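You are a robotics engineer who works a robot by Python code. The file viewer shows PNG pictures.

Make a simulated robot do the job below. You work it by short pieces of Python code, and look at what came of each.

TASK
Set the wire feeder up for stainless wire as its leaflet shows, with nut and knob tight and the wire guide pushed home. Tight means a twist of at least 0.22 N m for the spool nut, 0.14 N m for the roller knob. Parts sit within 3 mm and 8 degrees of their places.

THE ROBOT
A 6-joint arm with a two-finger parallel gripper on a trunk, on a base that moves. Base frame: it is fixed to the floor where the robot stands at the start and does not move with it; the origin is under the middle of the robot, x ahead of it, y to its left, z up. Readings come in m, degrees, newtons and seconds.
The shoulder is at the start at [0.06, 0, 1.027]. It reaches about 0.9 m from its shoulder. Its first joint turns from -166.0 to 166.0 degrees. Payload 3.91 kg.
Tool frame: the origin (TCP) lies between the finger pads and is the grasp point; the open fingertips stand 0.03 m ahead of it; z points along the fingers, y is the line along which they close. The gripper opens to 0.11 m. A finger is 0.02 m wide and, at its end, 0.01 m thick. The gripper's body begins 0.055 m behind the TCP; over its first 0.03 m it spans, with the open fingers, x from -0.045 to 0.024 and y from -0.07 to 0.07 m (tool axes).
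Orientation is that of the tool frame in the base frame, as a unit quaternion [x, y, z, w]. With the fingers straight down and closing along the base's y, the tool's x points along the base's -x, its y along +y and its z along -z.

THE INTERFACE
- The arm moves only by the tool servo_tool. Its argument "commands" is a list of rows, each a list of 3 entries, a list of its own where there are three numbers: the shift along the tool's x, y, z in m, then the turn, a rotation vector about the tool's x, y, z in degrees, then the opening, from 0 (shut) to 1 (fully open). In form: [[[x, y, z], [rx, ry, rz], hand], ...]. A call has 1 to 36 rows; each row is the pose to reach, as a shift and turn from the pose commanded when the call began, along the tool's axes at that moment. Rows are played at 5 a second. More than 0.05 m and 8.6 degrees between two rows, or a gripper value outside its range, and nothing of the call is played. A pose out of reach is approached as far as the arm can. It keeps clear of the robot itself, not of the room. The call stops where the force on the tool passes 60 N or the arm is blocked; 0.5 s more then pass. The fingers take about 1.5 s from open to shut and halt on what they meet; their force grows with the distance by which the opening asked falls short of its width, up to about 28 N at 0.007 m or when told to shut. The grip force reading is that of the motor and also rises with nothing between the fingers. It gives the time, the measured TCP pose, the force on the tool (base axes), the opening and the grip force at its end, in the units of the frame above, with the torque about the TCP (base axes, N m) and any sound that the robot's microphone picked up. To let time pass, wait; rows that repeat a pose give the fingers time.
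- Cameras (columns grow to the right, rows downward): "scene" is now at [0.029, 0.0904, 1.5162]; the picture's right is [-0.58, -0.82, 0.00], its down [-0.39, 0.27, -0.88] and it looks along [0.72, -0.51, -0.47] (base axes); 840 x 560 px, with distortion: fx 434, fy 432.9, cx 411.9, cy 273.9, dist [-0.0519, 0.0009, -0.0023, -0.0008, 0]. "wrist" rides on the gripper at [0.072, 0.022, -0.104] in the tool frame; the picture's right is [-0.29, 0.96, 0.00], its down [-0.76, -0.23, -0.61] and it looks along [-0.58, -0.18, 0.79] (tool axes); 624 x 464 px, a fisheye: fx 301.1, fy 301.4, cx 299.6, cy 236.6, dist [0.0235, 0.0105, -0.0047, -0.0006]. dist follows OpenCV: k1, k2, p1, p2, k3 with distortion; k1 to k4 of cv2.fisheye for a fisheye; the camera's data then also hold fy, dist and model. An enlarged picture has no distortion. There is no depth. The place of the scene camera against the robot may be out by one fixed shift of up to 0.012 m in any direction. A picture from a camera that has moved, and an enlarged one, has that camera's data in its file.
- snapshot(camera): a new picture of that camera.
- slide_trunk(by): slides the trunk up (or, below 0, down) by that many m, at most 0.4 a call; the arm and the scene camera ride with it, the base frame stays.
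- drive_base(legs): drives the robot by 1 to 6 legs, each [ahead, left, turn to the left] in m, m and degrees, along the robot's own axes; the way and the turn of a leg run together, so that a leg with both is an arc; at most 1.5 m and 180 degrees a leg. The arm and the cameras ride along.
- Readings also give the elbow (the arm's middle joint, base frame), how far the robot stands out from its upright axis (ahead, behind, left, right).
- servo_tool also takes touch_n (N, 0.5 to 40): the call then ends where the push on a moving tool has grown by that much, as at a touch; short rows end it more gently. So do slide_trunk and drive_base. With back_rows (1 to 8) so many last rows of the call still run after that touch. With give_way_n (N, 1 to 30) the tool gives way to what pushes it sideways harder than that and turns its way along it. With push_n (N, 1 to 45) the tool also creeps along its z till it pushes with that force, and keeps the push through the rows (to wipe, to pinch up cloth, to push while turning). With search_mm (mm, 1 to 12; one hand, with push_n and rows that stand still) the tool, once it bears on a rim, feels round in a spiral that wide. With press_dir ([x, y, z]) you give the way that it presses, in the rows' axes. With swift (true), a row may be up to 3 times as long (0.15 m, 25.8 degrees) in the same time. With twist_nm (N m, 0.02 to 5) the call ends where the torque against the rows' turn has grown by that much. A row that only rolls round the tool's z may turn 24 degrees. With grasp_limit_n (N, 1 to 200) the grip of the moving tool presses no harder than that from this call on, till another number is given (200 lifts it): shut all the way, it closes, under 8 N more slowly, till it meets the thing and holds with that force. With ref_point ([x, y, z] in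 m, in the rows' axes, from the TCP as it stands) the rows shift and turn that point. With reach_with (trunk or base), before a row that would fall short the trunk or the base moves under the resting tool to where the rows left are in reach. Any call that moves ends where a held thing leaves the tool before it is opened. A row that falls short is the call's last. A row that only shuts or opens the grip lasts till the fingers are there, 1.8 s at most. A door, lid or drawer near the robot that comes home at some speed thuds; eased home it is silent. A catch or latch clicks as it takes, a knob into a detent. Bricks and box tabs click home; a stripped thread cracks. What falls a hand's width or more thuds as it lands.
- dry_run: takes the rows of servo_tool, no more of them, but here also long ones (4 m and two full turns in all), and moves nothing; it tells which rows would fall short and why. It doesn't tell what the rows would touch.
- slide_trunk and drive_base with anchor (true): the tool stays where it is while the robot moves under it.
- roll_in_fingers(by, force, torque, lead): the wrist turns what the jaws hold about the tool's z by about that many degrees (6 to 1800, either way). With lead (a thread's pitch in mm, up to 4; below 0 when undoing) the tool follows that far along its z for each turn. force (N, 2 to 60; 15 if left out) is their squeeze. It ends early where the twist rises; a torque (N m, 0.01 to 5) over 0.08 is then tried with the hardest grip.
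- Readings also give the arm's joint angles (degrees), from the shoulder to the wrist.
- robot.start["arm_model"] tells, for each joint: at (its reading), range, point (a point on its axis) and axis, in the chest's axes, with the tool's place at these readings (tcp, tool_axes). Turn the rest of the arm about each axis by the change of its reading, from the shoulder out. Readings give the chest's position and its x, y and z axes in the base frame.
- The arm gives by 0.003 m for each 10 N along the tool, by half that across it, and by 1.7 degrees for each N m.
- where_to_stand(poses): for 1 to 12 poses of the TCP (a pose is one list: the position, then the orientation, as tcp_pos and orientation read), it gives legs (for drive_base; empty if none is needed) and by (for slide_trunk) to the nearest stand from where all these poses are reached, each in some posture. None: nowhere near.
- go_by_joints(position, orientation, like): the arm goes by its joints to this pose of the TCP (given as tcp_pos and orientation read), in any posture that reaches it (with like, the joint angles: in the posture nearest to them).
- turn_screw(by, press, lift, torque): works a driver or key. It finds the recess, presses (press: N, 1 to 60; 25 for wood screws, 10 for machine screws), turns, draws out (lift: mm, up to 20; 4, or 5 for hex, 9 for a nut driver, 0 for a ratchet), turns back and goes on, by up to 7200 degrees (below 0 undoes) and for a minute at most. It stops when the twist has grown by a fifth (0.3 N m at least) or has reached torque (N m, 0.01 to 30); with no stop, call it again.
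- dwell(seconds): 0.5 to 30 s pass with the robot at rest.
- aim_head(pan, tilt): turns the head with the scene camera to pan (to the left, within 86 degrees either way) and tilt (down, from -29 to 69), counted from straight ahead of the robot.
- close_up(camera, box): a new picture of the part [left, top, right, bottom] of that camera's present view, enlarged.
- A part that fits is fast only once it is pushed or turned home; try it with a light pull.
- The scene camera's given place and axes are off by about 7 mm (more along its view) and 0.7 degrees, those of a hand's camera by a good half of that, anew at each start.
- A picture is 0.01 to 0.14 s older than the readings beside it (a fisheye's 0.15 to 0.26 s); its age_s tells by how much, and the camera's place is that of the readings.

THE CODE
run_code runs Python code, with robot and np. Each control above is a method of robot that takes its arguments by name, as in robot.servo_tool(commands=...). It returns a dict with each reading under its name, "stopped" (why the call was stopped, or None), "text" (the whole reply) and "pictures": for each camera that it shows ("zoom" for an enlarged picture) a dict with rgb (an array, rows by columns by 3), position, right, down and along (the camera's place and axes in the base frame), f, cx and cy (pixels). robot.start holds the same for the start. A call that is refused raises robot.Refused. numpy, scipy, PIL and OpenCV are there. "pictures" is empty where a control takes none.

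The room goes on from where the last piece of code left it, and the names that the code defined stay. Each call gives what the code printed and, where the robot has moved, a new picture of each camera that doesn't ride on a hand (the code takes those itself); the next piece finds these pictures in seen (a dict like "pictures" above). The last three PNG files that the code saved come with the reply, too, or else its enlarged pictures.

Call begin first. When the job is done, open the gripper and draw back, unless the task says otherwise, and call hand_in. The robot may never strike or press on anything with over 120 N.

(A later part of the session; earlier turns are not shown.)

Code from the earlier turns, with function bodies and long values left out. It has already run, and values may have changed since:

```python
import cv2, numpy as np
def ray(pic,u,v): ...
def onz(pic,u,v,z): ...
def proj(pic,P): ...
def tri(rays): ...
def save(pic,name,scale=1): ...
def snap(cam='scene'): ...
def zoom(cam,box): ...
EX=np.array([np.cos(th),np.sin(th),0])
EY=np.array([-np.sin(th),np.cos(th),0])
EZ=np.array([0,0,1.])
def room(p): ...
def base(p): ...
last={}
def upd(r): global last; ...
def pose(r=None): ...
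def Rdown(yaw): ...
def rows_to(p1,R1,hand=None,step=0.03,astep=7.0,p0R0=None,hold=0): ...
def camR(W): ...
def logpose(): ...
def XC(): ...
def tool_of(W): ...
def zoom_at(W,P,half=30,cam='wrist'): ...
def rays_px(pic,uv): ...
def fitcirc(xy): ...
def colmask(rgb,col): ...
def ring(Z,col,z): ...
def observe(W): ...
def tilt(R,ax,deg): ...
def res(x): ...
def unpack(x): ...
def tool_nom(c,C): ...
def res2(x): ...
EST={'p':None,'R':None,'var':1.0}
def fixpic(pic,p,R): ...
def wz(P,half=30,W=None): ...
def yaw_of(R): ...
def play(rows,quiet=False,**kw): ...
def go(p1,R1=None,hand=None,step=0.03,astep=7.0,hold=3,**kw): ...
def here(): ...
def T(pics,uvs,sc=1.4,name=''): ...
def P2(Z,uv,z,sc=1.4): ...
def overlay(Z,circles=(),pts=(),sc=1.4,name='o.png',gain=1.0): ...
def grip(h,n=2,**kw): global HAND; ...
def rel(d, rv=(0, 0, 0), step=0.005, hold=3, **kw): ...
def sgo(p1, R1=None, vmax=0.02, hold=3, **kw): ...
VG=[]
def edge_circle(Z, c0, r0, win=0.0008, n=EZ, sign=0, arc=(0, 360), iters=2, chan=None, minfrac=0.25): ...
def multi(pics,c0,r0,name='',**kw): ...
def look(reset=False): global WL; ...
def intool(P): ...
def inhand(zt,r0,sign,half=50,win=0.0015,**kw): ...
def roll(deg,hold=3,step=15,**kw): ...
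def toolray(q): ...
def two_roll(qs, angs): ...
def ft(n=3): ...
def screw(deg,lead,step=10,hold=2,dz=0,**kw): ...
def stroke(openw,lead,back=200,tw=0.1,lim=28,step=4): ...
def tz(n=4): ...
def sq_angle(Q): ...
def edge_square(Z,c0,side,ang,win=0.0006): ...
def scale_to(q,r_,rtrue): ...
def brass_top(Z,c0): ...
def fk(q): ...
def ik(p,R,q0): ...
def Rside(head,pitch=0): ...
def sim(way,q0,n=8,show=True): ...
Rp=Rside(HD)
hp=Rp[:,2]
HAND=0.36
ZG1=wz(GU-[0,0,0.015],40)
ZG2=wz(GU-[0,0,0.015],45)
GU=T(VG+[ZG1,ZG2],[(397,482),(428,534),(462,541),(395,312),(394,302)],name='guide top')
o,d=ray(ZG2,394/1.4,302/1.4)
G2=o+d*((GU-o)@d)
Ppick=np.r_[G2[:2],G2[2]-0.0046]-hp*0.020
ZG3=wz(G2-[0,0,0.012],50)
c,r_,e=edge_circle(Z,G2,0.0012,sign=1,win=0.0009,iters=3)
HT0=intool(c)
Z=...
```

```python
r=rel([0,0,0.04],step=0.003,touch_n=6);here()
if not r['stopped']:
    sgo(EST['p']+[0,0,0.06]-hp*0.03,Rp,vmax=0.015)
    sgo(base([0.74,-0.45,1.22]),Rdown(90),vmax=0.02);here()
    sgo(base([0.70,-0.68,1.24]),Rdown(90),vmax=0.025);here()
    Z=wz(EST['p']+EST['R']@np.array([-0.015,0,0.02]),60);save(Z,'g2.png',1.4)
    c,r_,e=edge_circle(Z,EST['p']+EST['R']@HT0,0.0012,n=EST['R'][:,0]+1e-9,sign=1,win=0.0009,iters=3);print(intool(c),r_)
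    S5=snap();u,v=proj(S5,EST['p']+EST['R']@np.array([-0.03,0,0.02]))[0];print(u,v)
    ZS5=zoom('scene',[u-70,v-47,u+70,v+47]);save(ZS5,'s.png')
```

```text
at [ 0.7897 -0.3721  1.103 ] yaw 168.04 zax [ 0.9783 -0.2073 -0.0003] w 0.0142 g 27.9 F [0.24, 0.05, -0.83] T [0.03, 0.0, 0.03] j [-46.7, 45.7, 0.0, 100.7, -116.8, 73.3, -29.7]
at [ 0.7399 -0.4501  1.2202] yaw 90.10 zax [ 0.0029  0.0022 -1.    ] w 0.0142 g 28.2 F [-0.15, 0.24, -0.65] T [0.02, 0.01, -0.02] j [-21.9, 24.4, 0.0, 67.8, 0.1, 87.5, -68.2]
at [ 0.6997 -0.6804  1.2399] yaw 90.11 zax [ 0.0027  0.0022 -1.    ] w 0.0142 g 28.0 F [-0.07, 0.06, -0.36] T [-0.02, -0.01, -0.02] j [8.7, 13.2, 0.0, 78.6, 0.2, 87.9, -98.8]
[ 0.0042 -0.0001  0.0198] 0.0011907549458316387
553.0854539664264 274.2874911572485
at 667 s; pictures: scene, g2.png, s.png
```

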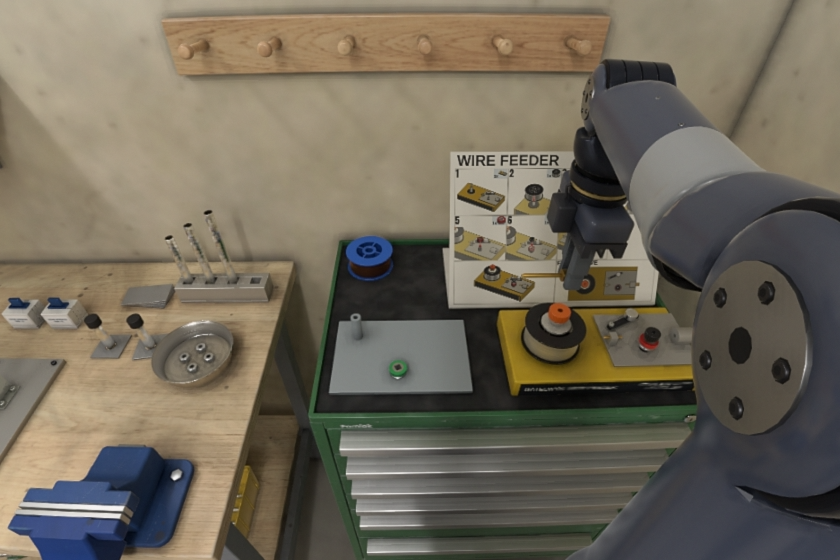

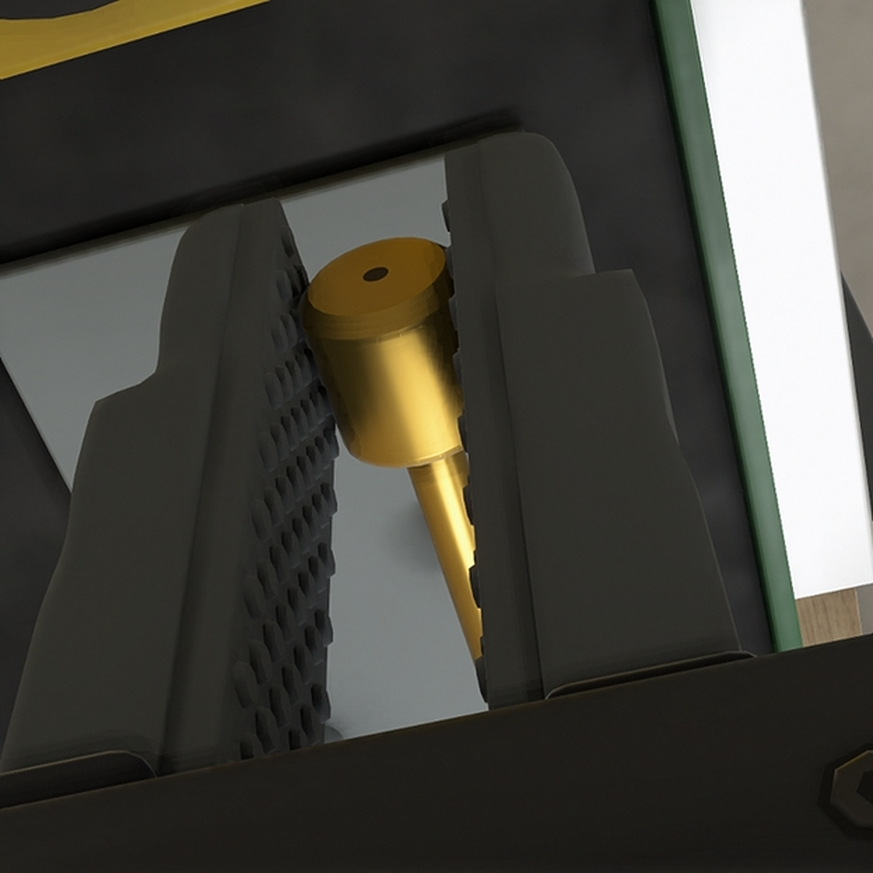

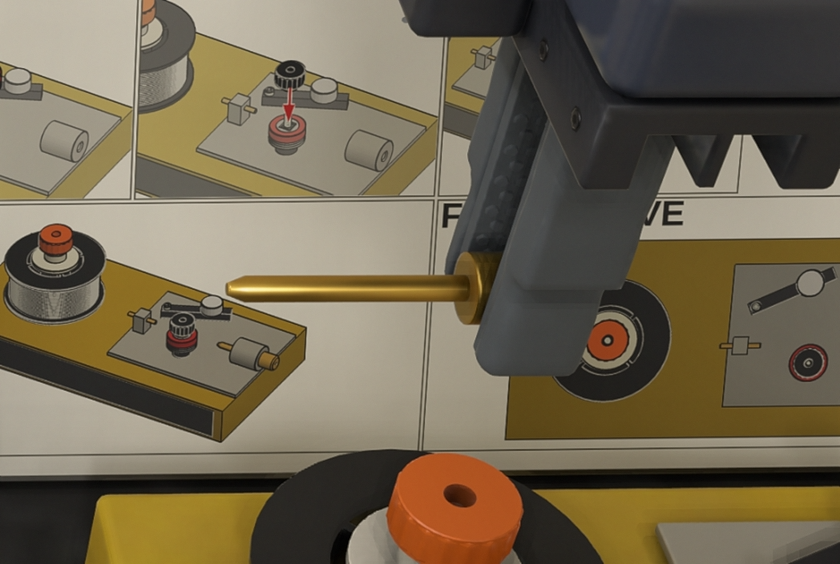

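```python
def on_tool_y(Z,u,v):
    o,d=ray(Z,u,v);n=EST['R'][:,1];return intool(o+d*((EST['p']-o)@n)/(d@n))
print(on_tool_y(ZS5,227,289),on_tool_y(ZS5,467,288))
box=[u-70,v-47,u+70,v+47]
Za=ZS5
go(EST['p']+EST['R']@np.array([-0.035,0,0]),step=0.006);here()
Zb=zoom('scene',box);save(Zb,'s.png')
go(EST['p']+EST['R']@np.array([0.07,0,0]),step=0.008);here()
Zc=zoom('scene',box);save(Zc,'s2.png')
```

```text
[-0.0706  0.      0.0219] [-0.0186  0.      0.0216]
at [ 0.6996 -0.6457  1.2395] yaw 90.17 zax [ 0.0035  0.0033 -1.    ] w 0.0142 g 28.3 F [-0.01, 0.12, -0.37] T [-0.01, -0.01, -0.01] j [3.7, 12.7, 0.0, 79.3, 0.2, 87.8, -93.8]
at [ 0.6998 -0.7158  1.2393] yaw 90.16 zax [ 0.0039  0.0028 -1.    ] w 0.0142 g 27.9 F [0.08, -0.36, -0.53] T [-0.02, -0.04, 0.03] j [13.8, 14.3, 0.0, 77.5, 0.3, 88.0, -103.9]
at 671 s; pictures: scene, s.png, s2.png
```

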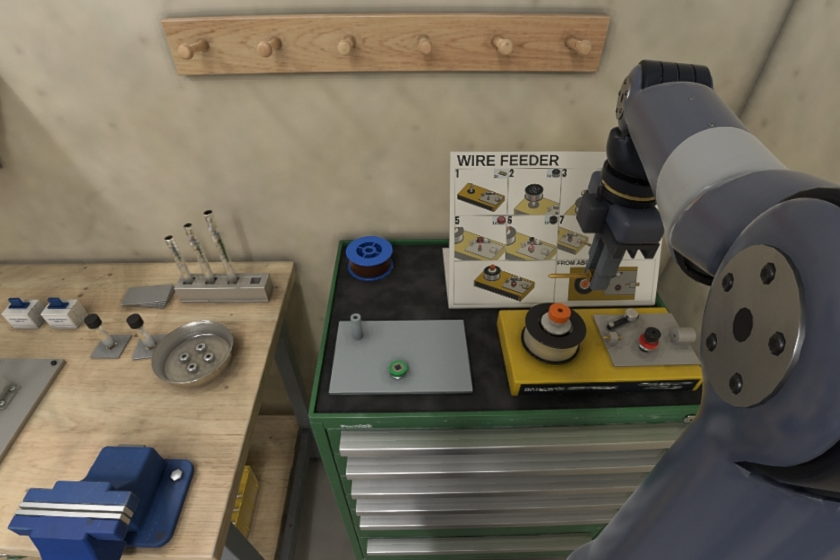

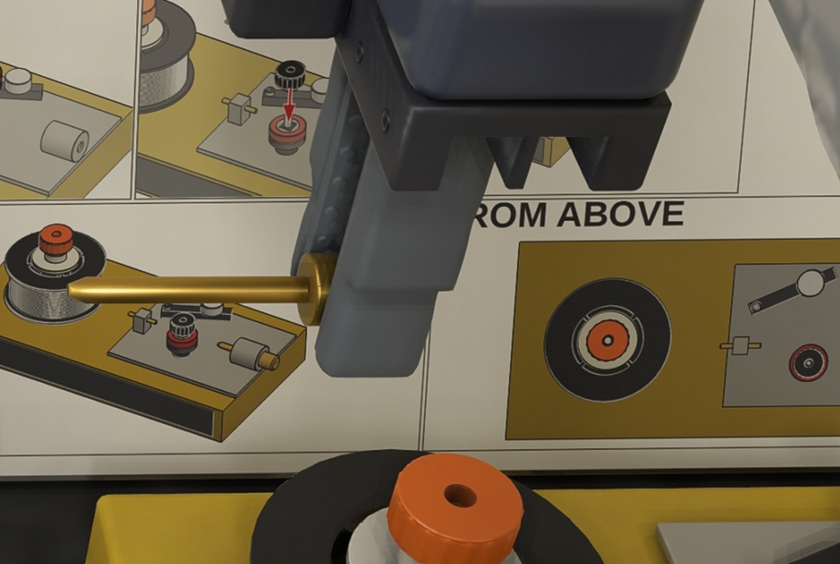

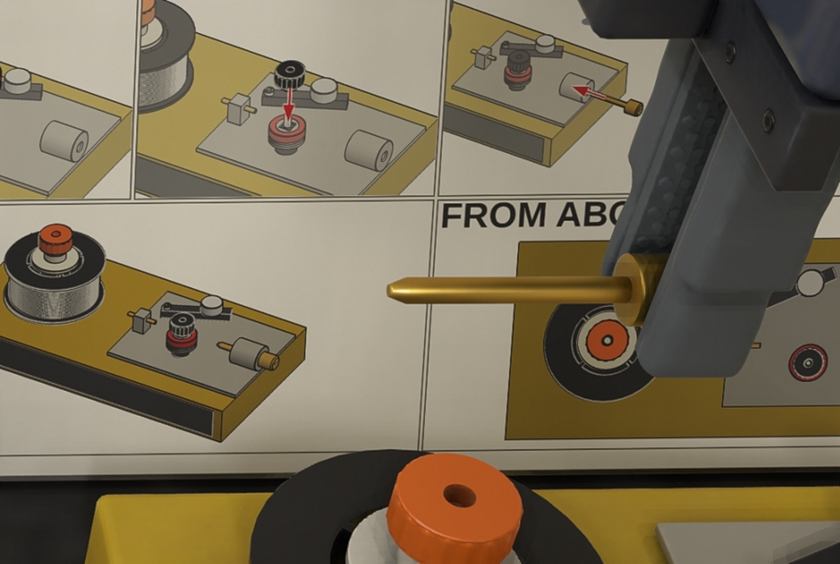

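```python
TIP=np.array([-0.0638,-0.0001,0.0201])
KO=base([0.7594,-0.9598,1.0236]);Ri=Rdown(90.3);ax=-Ri[:,0]
def tcp_for(depth): return KO+ax*depth-Ri@TIP
print(room(tcp_for(-0.004)),room(tcp_for(0.052)))
sgo(base([0.76,-0.93,1.17]),Ri,vmax=0.025);here()
sgo(base([0.795,-1.0,1.085]),Ri,vmax=0.01);here();print(last['stands out'])
ZK8=wz(KO,40);overlay(ZK8,[(KO,0.0046,EY),(KO,0.0135,EY)],[KO],gain=1.3);save(WL,'w.png',1.4)
```

```text
[ 0.7597 -1.0276  1.0437] [ 0.7594 -0.9716  1.0437]
at [ 0.7599 -0.9299  1.1701] yaw 90.22 zax [-0.0031 -0.0019 -1.    ] w 0.0142 g 28.1 F [-0.14, -0.13, -0.21] T [0.0, 0.0, 0.03] j [34.6, 39.2, 0.0, 54.3, -0.3, 86.7, -124.6]
at [ 0.7947 -1.0002  1.0848] yaw 90.23 zax [ 0.0001 -0.0001 -1.    ] w 0.0142 g 28.5 F [0.18, -0.25, -0.37] T [-0.05, 0.03, -0.01] j [38.2, 54.6, 0.0, 42.3, 0.0, 83.0, -128.3]
[0.596, 0.296, 0.296, 0.477]
at 680 s; pictures: scene, o.png, w.png
```

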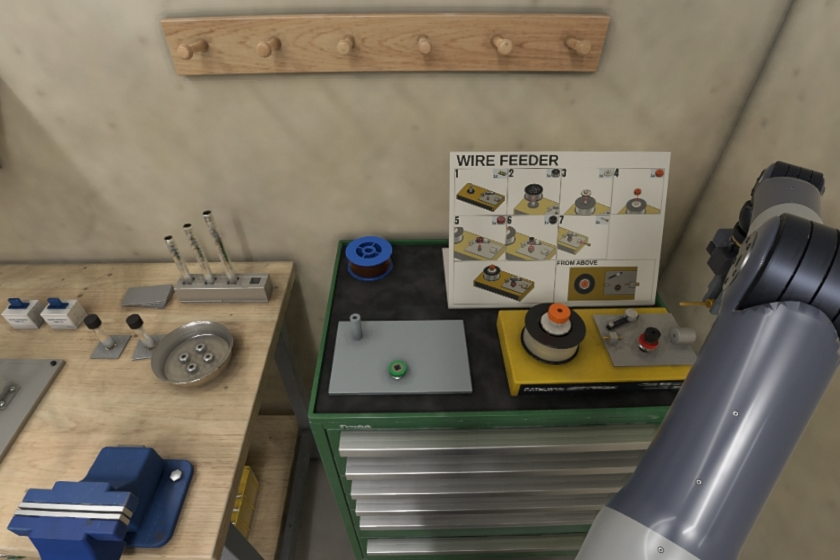

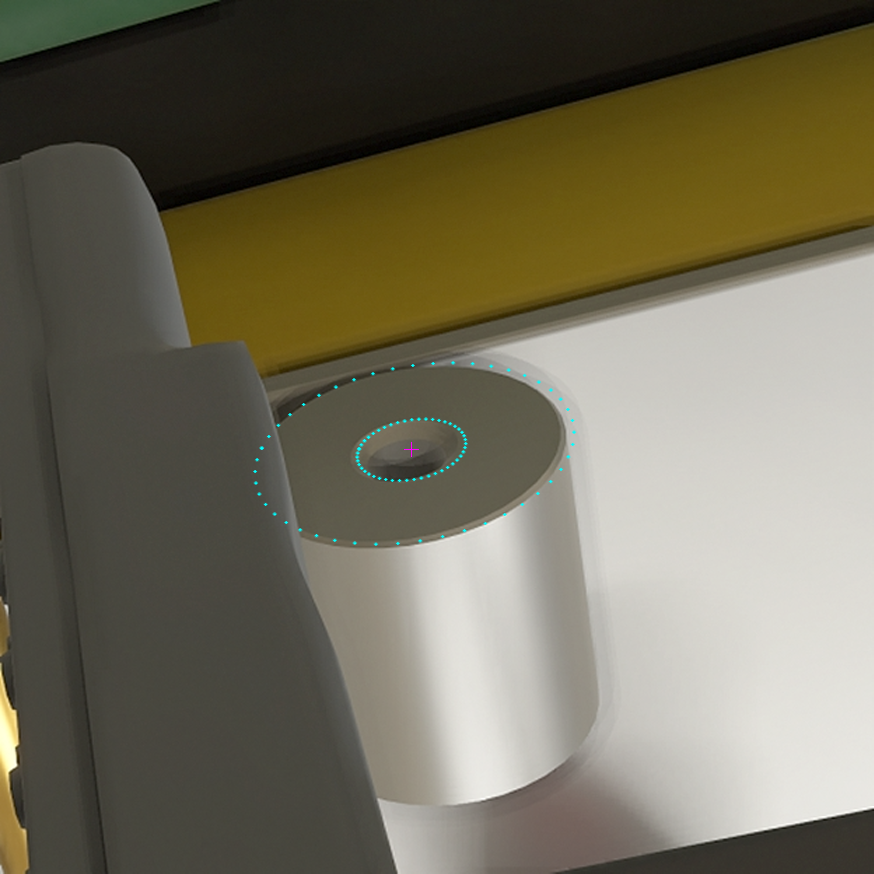

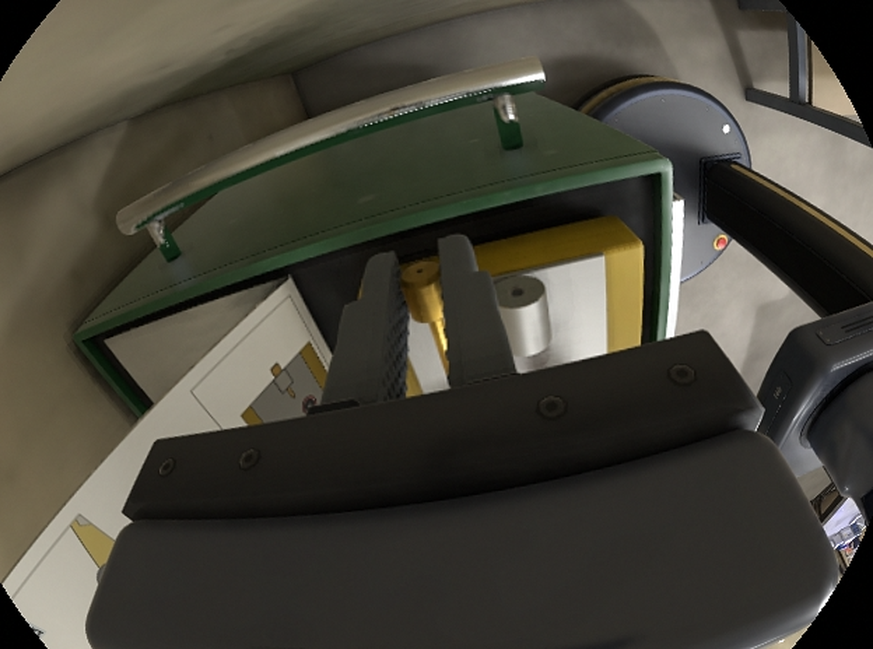

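```python
r=go(tcp_for(0.008)+[0,0,0.028],Ri,step=0.004,touch_n=3);here()
if not r['stopped']: r=go(tcp_for(-0.004)+[0,0,0.024],Ri,step=0.001,touch_n=3);here();print(last['stands out'])
if not r['stopped']: r=go(tcp_for(-0.004),Ri,step=0.002,touch_n=3);here()
if not r['stopped']: r=go(tcp_for(0.012),Ri,step=0.0006,touch_n=3);here()
ft(2)
Z=wz(EST['p']+EST['R']@np.array([-0.02,0,0.02]),60);overlay(Z,[],[KO],gain=1.3)
```

```text
at [ 0.7596 -1.0158  1.0716] yaw 90.25 zax [ 0.0007 -0.0012 -1.    ] w 0.0142 g 28.5 F [0.01, 0.11, -0.19] T [-0.01, 0.02, 0.01] j [41.4, 51.9, 0.0, 49.4, 0.0, 78.6, -131.5]
at [ 0.7593 -1.0274  1.0677] yaw 90.26 zax [ 0.0006 -0.0006 -1.    ] w 0.0142 g 27.8 F [0.18, -0.1, 0.01] T [-0.01, 0.04, -0.03] j [42.3, 53.4, 0.0, 47.3, 0.0, 79.2, -132.4]
[0.56, 0.296, 0.296, 0.504]
at [ 0.7593 -1.0277  1.0438] yaw 90.27 zax [ 0.0003 -0.0008 -1.    ] w 0.0142 g 27.9 F [-0.15, -0.14, -0.66] T [0.02, 0.01, 0.0] j [42.3, 54.9, 0.0, 48.9, 0.0, 76.1, -132.4]
STOPPED: stopped in row 19: the force on the tool changed by as much as was asked; the commanded pose now lies on the row's line, as far along as the tool got
at [ 0.7591 -1.017   1.0427] yaw 90.13 zax [ 0.0008  0.006  -1.    ] w 0.0142 g 27.9 F [0.9, 0.0, -1.5] T [-0.01, -0.01, -0.02] j [41.7, 54.0, 0.0, 50.6, 0.3, 75.5, -131.8]
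F [ 1.    0.45 -0.98] T [-0.089 -0.016 -0.055]
at 695 s; pictures: scene, o.png
```

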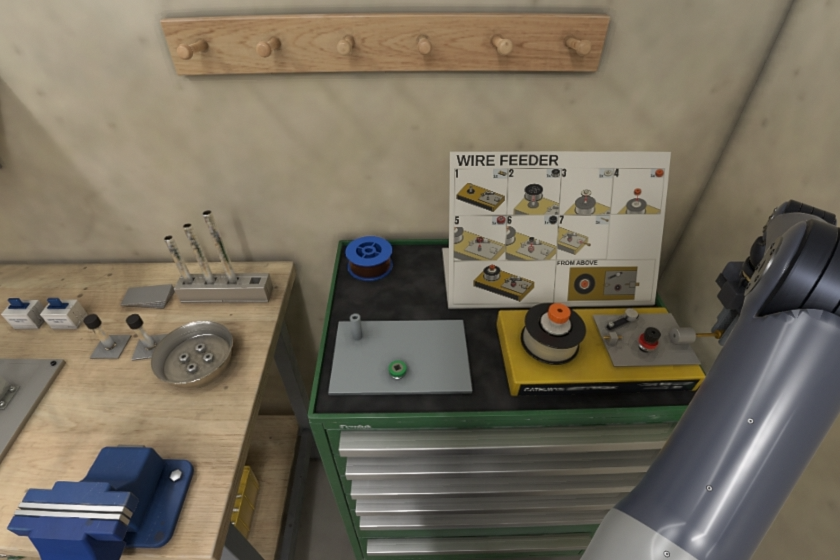

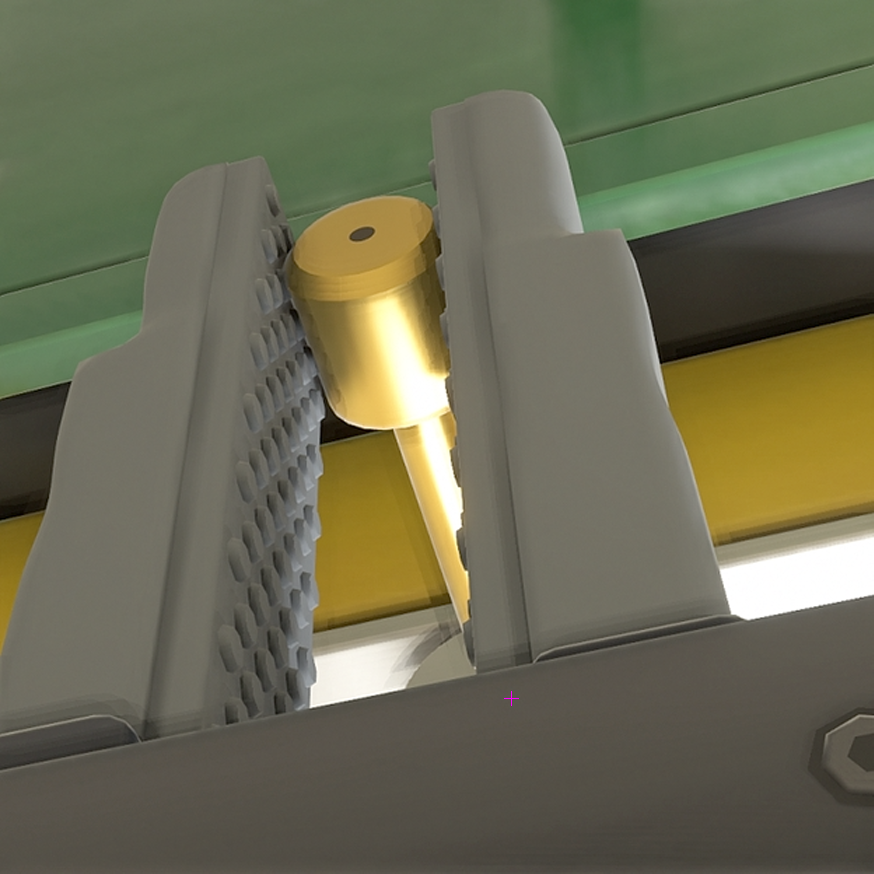

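```python
def depth(): return (EST['p']+EST['R']@TIP-KO)@ax
def feed(d,step=0.0007,touch=8,corr=(0,0),hold=3):
    dv=ax*d+EX*corr[0]+EZ*corr[1]
    r=go(EST['p']+dv,EST['R'],step=step,touch_n=touch,hold=hold)
    F=room(r.get('mean force',r['force']))
    print('depth %.1f'%(depth()*1000),'F',np.round(F,1),'T',np.round(room(r['ft_torque']),2),room(EST['p']),room(EST['R'][:,2])[:2],[l for l in r['text'].split('\n') if 'sound' in l or 'click' in l])
    return r,F
rel([0.0003,0,-0.0003]);F,Tq=ft(2)
for i in range(7):
    corr=np.clip(np.array([F[0],F[2]+0.3])*0.00015,-0.0005,0.0005)
    r,F=feed(0.005,corr=corr)
    if r['stopped']: break
Z=wz(EST['p']+EST['R']@np.array([-0.02,0,0.02]),60);overlay(Z,[],[KO],gain=1.3)
Z=zoom('scene',[630,300,740,380]);save(Z,'s.png')
```

```text
F [ 0.52 -0.08 -0.94] T [-0.047 -0.008 -0.04 ]
depth 10.9 F [ 0.9 -0.2 -0.4] T [-0.02 -0.01 -0.03] [ 0.7594 -1.0128  1.0425] [-0.0003  0.0052] []
depth 15.6 F [ 0.2 -0.  -0.3] T [-0.05 -0.03  0.  ] [ 0.7596 -1.0081  1.0425] [-0.0005  0.0062] []
depth 20.4 F [ 0.6  0.5 -0.7] T [ 0.01  0.01 -0.02] [ 0.7595 -1.0033  1.0426] [-0.0006  0.0062] []
depth 25.0 F [ 0.5 -0.2 -0.9] T [-0.02  0.    0.01] [ 0.7595 -0.9987  1.0427] [-0.0003  0.0058] []
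depth 29.8 F [ 0.3 -0.1 -0.8] T [ 0.02  0.02 -0.02] [ 0.7597 -0.9939  1.0427] [-0.001   0.0057] []
depth 35.0 F [-0.2  0.1 -0.7] T [-0.01  0.01  0.  ] [ 0.7597 -0.9887  1.0426] [-0.0004  0.0062] []
depth 40.1 F [-0.5  0.1 -0.2] T [-0.01 -0.01 -0.02] [ 0.7597 -0.9836  1.0425] [-0.0004  0.0061] []
at 714 s; pictures: scene, o.png, s.png
```

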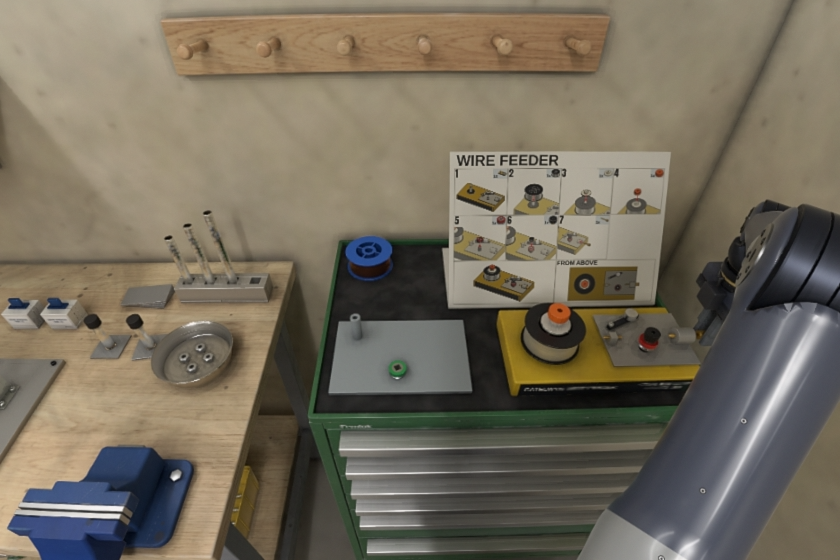

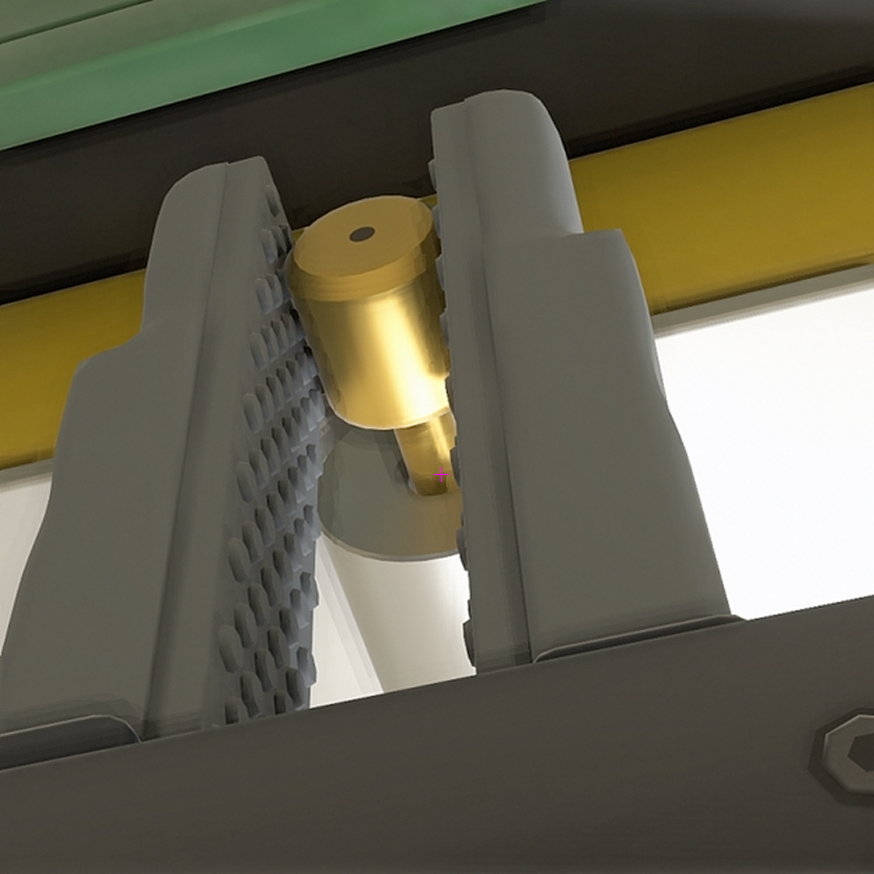

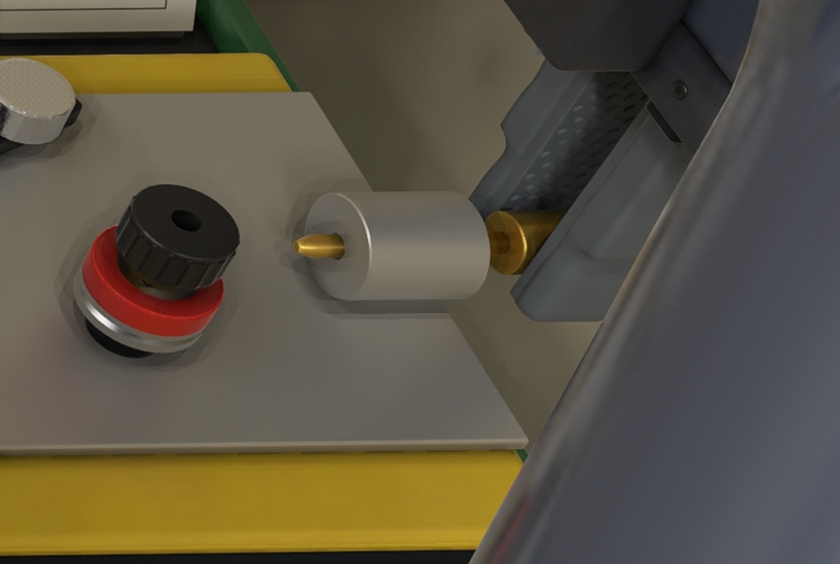

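```python
for i in range(9):
    r,F=feed(0.002 if depth()<0.047 else 0.0012,step=0.0004,touch=14)
    if r['stopped'] or F[1]<-15 or depth()>0.054: break
print(r['text'])
Z=wz(EST['p']+EST['R']@np.array([-0.01,0,0.02]),45);overlay(Z,[],[KO],gain=1.3)
c,r_,e=edge_circle(Z,EST['p']+EST['R']@HT0,0.0012,n=EST['R'][:,0]+1e-9,sign=1,win=0.0009,iters=3);print(intool(c),r_)
Z=zoom('scene',[640,305,730,370]);save(Z,'s.png')
```

```text
depth 42.1 F [ 0.4 -0.2 -0.7] T [-0.04  0.01 -0.02] [ 0.7596 -0.9816  1.0424] [-0.0002  0.0055] []
depth 44.0 F [-0.1  0.2 -0.9] T [ 0.01 -0.02  0.03] [ 0.7596 -0.9797  1.0424] [-0.0009  0.0055] []
depth 46.1 F [-0.1 -0.2 -1.2] T [-0.06  0.01  0.01] [ 0.7597 -0.9776  1.0424] [-0.0002  0.0053] []
depth 48.0 F [-0.1  0.1 -0.8] T [-0.03  0.    0.02] [ 0.7596 -0.9757  1.0424] [-0.0005  0.0061] []
depth 49.2 F [-0.5 -0.  -1.9] T [-0.    0.04  0.  ] [ 0.7597 -0.9746  1.0424] [-0.0006  0.0056] []
depth 50.4 F [-0.  -0.3 -1.1] T [ 0.02 -0.02 -0.01] [ 0.7596 -0.9733  1.0425] [-0.001   0.0062] []
depth 51.5 F [ 0.1 -0.3 -1.1] T [ 0.    0.   -0.02] [ 0.7598 -0.9722  1.0424] [-0.0006  0.0064] []
depth 52.5 F [ 0.5 -1.4 -0.9] T [-0.   -0.02  0.  ] [ 0.7599 -0.9712  1.0423] [-0.0001  0.006 ] []
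depth 53.4 F [ 0.8 -6.1 -0.9] T [-0.11 -0.02  0.01] [ 0.7597 -0.9703  1.0423] [0.0003 0.0035] []
clock: 729.8
tcp_pos: [0.9003, -0.8415, 1.0425]
orientation: [0.764, -0.646, -0.001, -0.001]
force: [1.2, -6.5, -1.3]
mean force: [1.77, -5.86, -0.88]
ft_torque: [-0.1, -0.04, 0.01]
width: 0.0142
grasp_force: 27.6
joint angles: [38.1, 49.2, 0.0, 59.6, 0.1, 71.2, -128.6]
elbow: [0.6266, -0.6929, 1.3883]
joints allow a turn about the tool's z of: [300.0, -40.0]
trunk travel left (down, up): [-0.565, 0.025]
robot x, y, heading: [0.3402, -0.5755, 9.2]
stands out: [0.561, 0.296, 0.296, 0.449]
chest position: [0.3472, -0.5778, 1.125]
chest axes: [[0.9875, 0.1575, -0.0009], [-0.1575, 0.9875, 0.001], [0.0011, -0.0009, 1.0]]
head pan, tilt: [0.0, 42.0]
[ 0.0042 -0.0001  0.0197] 0.0012079421198985304
at 730 s; pictures: scene, o.png, s.png
```

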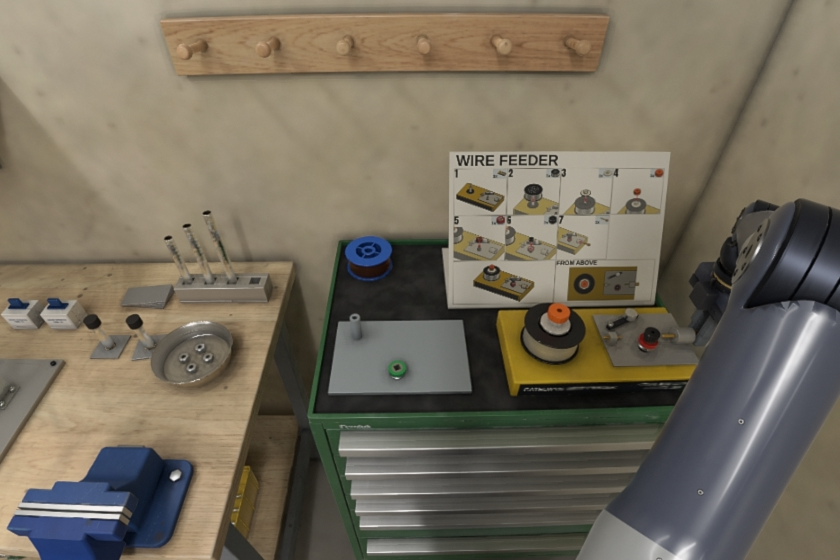

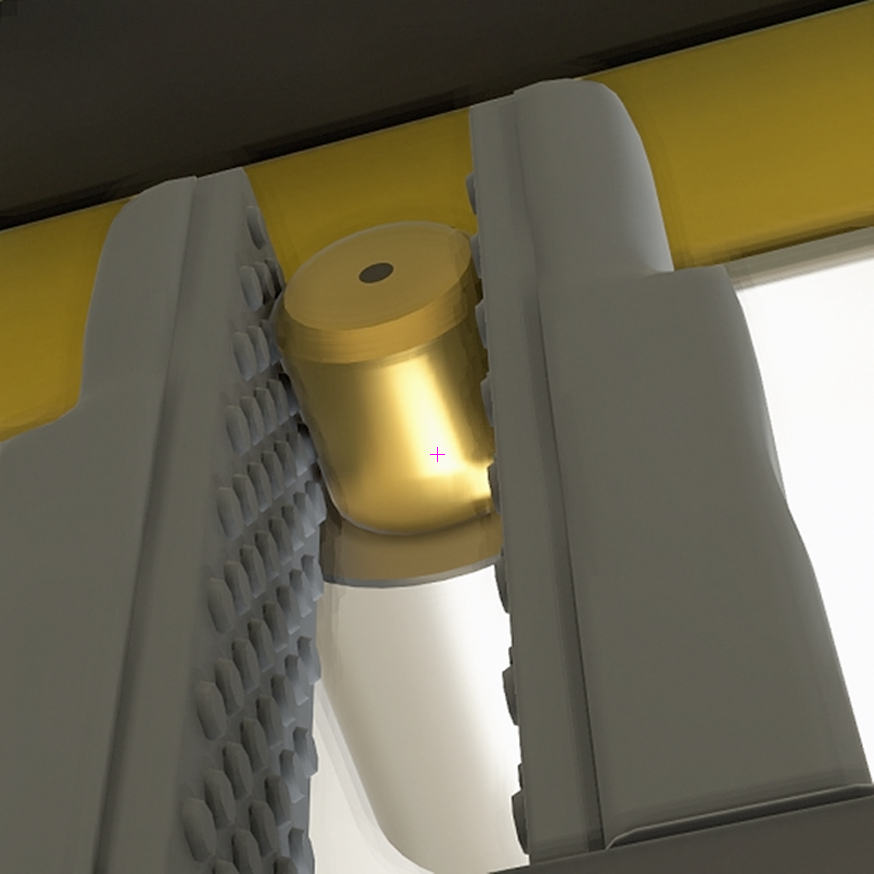

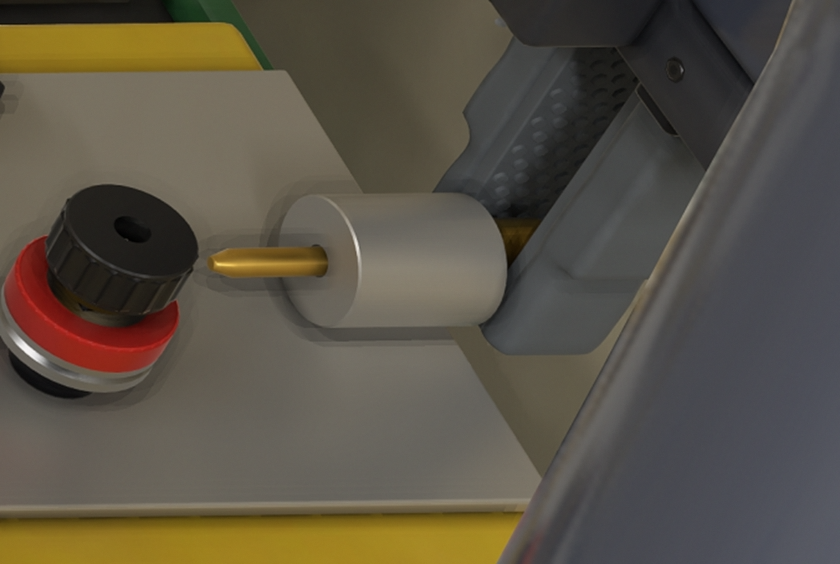

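```python
std={'clock','tcp_pos','orientation','force','mean force','ft_torque','width','grasp_force','joint angles','elbow','trunk travel left (down, up)','robot x, y, heading','stands out','chest position','chest axes','head pan, tilt',"joints allow a turn about the tool's z of"}
def odd(r): return [l for l in r['text'].split('\n') if l.split(':')[0] not in std]
def push(d):
    rows=[[[-d*i/2,0,0],[0,0,0],float(HAND)] for i in (1,2,2,2,2)]
    r=play(rows);F=room(r['mean force']);print('F',np.round(F,1),'T',np.round(room(r['ft_torque']),2),'raw tcp',room(r['tcp_pos']),odd(r));return F
tot=0
for i in range(7):
    F=push(0.0007);tot+=0.0007
    if F[1]<-19: break
Z=wz(EST['p']+EST['R']@np.array([-0.01,0,0.02]),45);overlay(Z,[],[KO],gain=1.3)
c,r_,e=edge_circle(Z,EST['p']+EST['R']@HT0,0.0012,n=EST['R'][:,0]+1e-9,sign=1,win=0.0009,iters=3);print(intool(c),r_,tot)
Z=zoom('scene',[640,305,730,370]);save(Z,'s.png')
```

```text
F [-0.6 -8.1 -0.8] T [-0.15  0.02  0.03] raw tcp [ 0.7576 -0.972   1.0425] []
F [ 0.5 -8.8 -0.8] T [-0.15 -0.01  0.02] raw tcp [ 0.7576 -0.972   1.0425] []
F [ -0.9 -10.8  -1.2] T [-0.13  0.06  0.02] raw tcp [ 0.7572 -0.9703  1.0435] []
F [ -1.1 -10.5  -1.2] T [-0.16 -0.    0.02] raw tcp [ 0.7573 -0.9703  1.0435] []
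F [  1.4 -13.7  -1.2] T [-0.24  0.01  0.01] raw tcp [ 0.7573 -0.9701  1.0435] []
F [  1.9 -16.5  -1.4] T [-0.27 -0.03 -0.02] raw tcp [ 0.7572 -0.9699  1.0434] []
F [  1.4 -16.5  -1.3] T [-0.31 -0.02  0.02] raw tcp [ 0.7572 -0.9698  1.0434] []
[ 0.0042 -0.0001  0.0204] 0.001193265308323115 0.0049
at 738 s; pictures: scene, o.png, s.png
```

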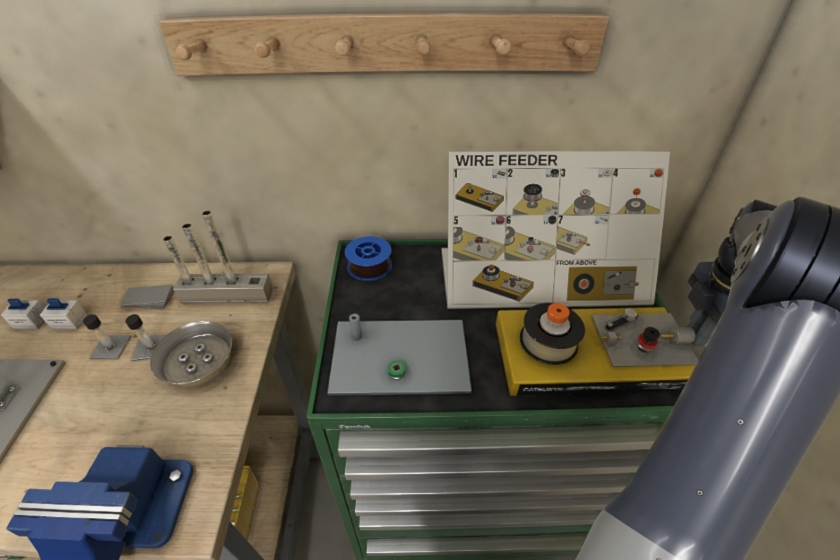

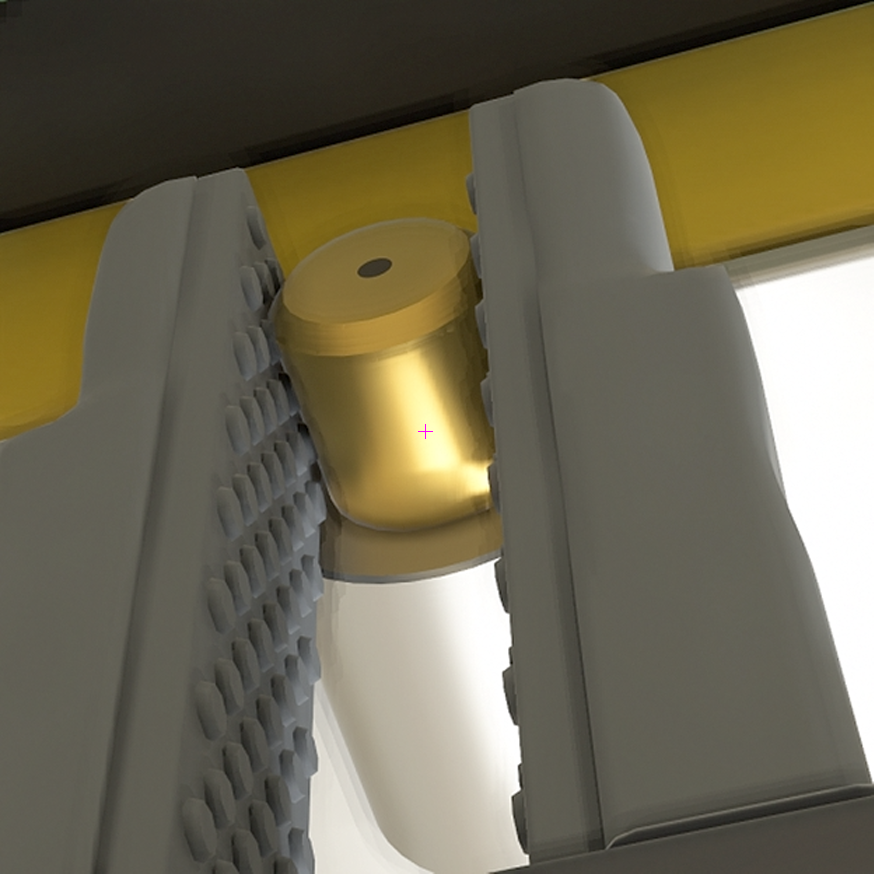

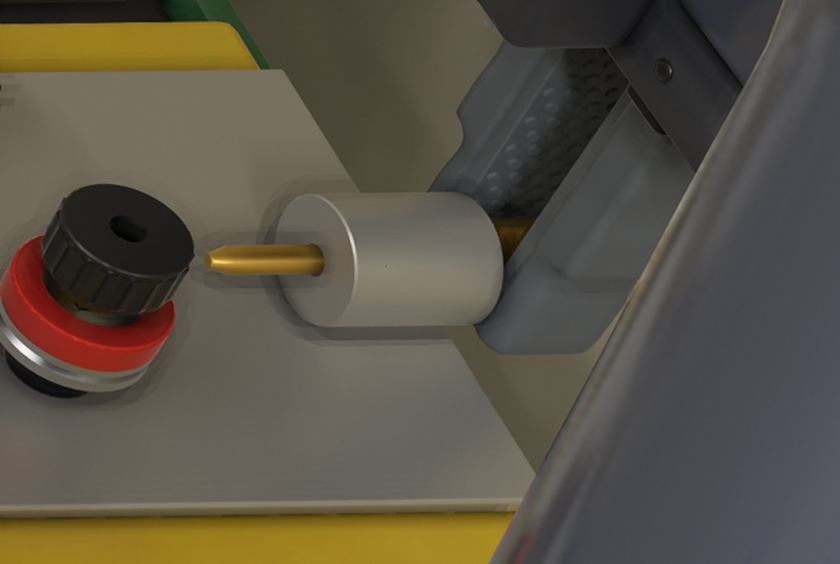

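```python
for i in range(14):
    F=push(-0.0006 if F[1]<-4 else -0.0004);tot-=0.0006
    if F[1]>2.5: break
    if i>=9 and abs(F[1])<1 and Fp is not None and abs(Fp)<1: break
    Fp=F[1]
Z=wz(EST['p']+EST['R']@np.array([-0.01,0,0.02]),45);overlay(Z,[],[KO],gain=1.3)
Z=zoom('scene',[640,305,730,370]);save(Z,'s.png')
```

```text
F [  1.1 -16.3  -1.5] T [-0.29 -0.03 -0.01] raw tcp [ 0.7572 -0.9698  1.0434] []
F [  0.9 -14.2  -1.2] T [-0.3   0.01 -0.02] raw tcp [ 0.7572 -0.9699  1.0434] []
F [  1.5 -14.4  -1.5] T [-0.24 -0.01  0.  ] raw tcp [ 0.7572 -0.9699  1.0434] []
F [  1.2 -11.4  -1.4] T [-0.23 -0.01  0.  ] raw tcp [ 0.7572 -0.9699  1.0434] []
F [  1.3 -11.4  -0.9] T [-0.25 -0.   -0.01] raw tcp [ 0.7572 -0.9699  1.0434] []
F [ 1.2 -8.5 -0.5] T [-0.27 -0.05 -0.02] raw tcp [ 0.7572 -0.9699  1.0434] []
F [ 0.5 -5.9 -1.1] T [-0.21 -0.06 -0.02] raw tcp [ 0.7572 -0.9699  1.0433] []
F [ 1.  -6.3 -1.2] T [-0.2  -0.03 -0.05] raw tcp [ 0.7572 -0.9699  1.0433] []
F [ 1.  -3.6 -1. ] T [-0.2   0.01  0.01] raw tcp [ 0.7572 -0.97    1.0432] []
F [ 0.6 -1.8 -3.2] T [-0.18 -0.02 -0.01] raw tcp [ 0.7572 -0.97    1.0432] []
F [-0.2 -1.4 -3.4] T [-0.19  0.   -0.03] raw tcp [ 0.7572 -0.97    1.0433] []
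F [ 0.2 -1.3 -3.2] T [-0.16 -0.03  0.  ] raw tcp [ 0.7573 -0.97    1.0434] []
F [ 0.2  0.  -1.2] T [-0.04  0.01 -0.02] raw tcp [ 0.7572 -0.9704  1.0432] []
F [ 0.   0.1 -1.2] T [-0.04  0.03  0.01] raw tcp [ 0.7572 -0.9706  1.0432] []
at 753 s; pictures: scene, o.png, s.png
```

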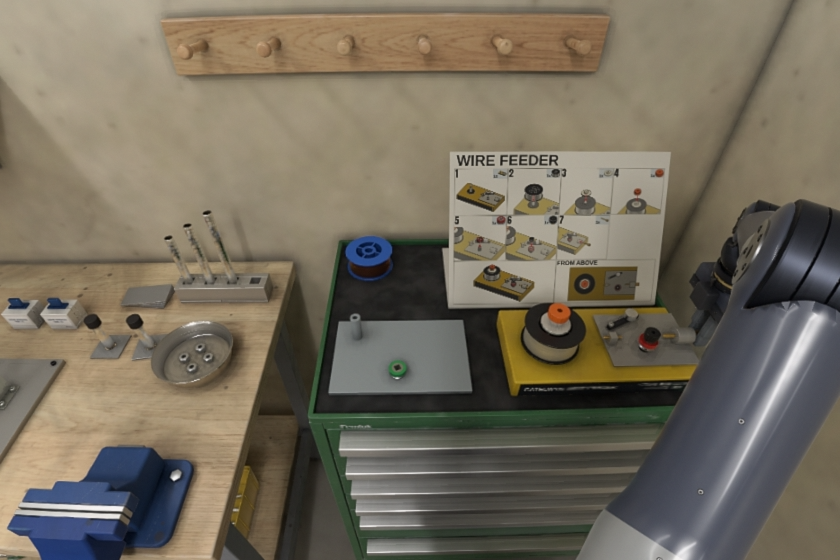

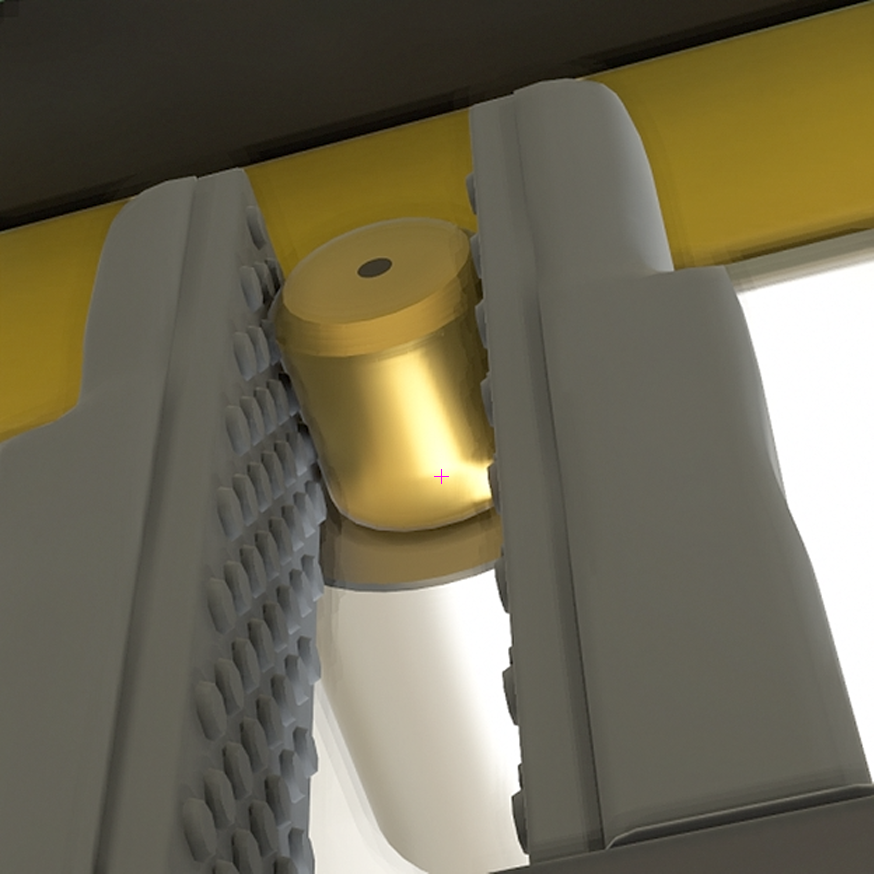

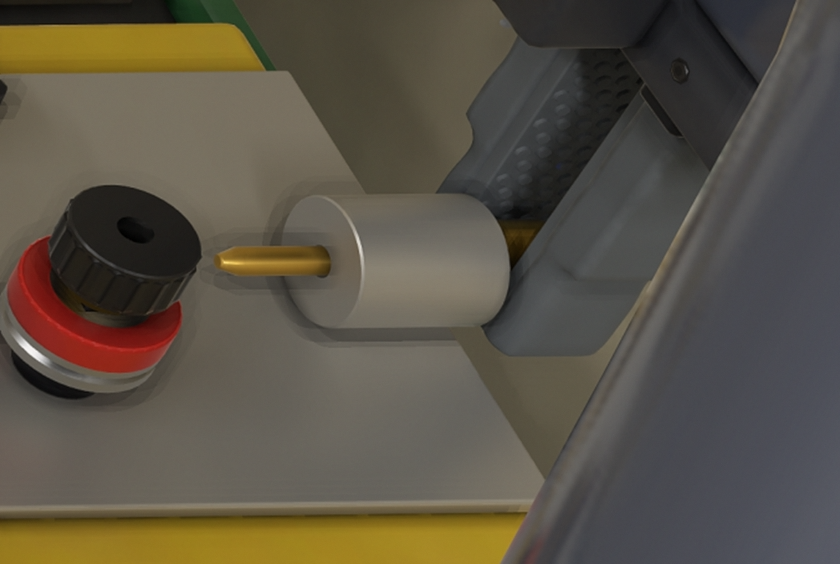

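```python
rel([0,0,-0.0002])
for i in range(5):
    F=push(0.0005)
    if F[1]<-2.5: break
grip(0.3,2);here()
r=rel([0,0,0.035],step=0.004,touch_n=3);here()
HAND=0.8
sgo(base([0.775,-0.889,1.10]),Ri,vmax=0.012);here();print(room(WL['position']))
ZT=wz(KO,45);overlay(ZT,[],[KO+[0,0,0.0]],gain=1.2)
Z=zoom('scene',[630,300,740,380]);save(Z,'s.png')
```

```text
F [-0.1 -0.2 -0.6] T [-0.01  0.03 -0.04] raw tcp [ 0.7571 -0.9702  1.0432] []
F [-0.6 -1.8 -1.1] T [-0.05 -0.07  0.02] raw tcp [ 0.7576 -0.9701  1.0432] []
F [ 0.1 -2.  -0.5] T [-0.04  0.02 -0.03] raw tcp [ 0.7576 -0.9701  1.0432] []
F [ 0.6 -4.2 -0.6] T [-0.1  -0.01 -0.03] raw tcp [ 0.7576 -0.97    1.0432] []
at [ 0.7595 -0.97    1.0421] yaw 90.60 zax [-0.0009  0.0038 -1.    ] w 0.0325 g 0.0 F [0.12, -0.47, -0.33] T [-0.01, 0.04, 0.03] j [38.1, 49.3, 0.0, 59.4, 0.2, 71.5, -128.6]
at [ 0.7596 -0.97    1.0772] yaw 90.57 zax [-0.0009  0.004  -1.    ] w 0.0325 g 0.1 F [0.2, -0.26, 0.51] T [0.02, 0.01, 0.03] j [38.1, 47.1, 0.0, 57.1, 0.2, 76.1, -128.6]
at [ 0.775  -0.8892  1.1001] yaw 90.16 zax [-0.003   0.0028 -1.    ] w 0.0878 g 0.0 F [0.29, -0.12, 0.08] T [0.0, -0.03, -0.03] j [30.1, 40.8, 0.0, 63.7, 0.1, 75.8, -120.2]
[ 0.7561 -0.9605  1.2044]
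at 766 s; pictures: scene, o.png, s.png
```

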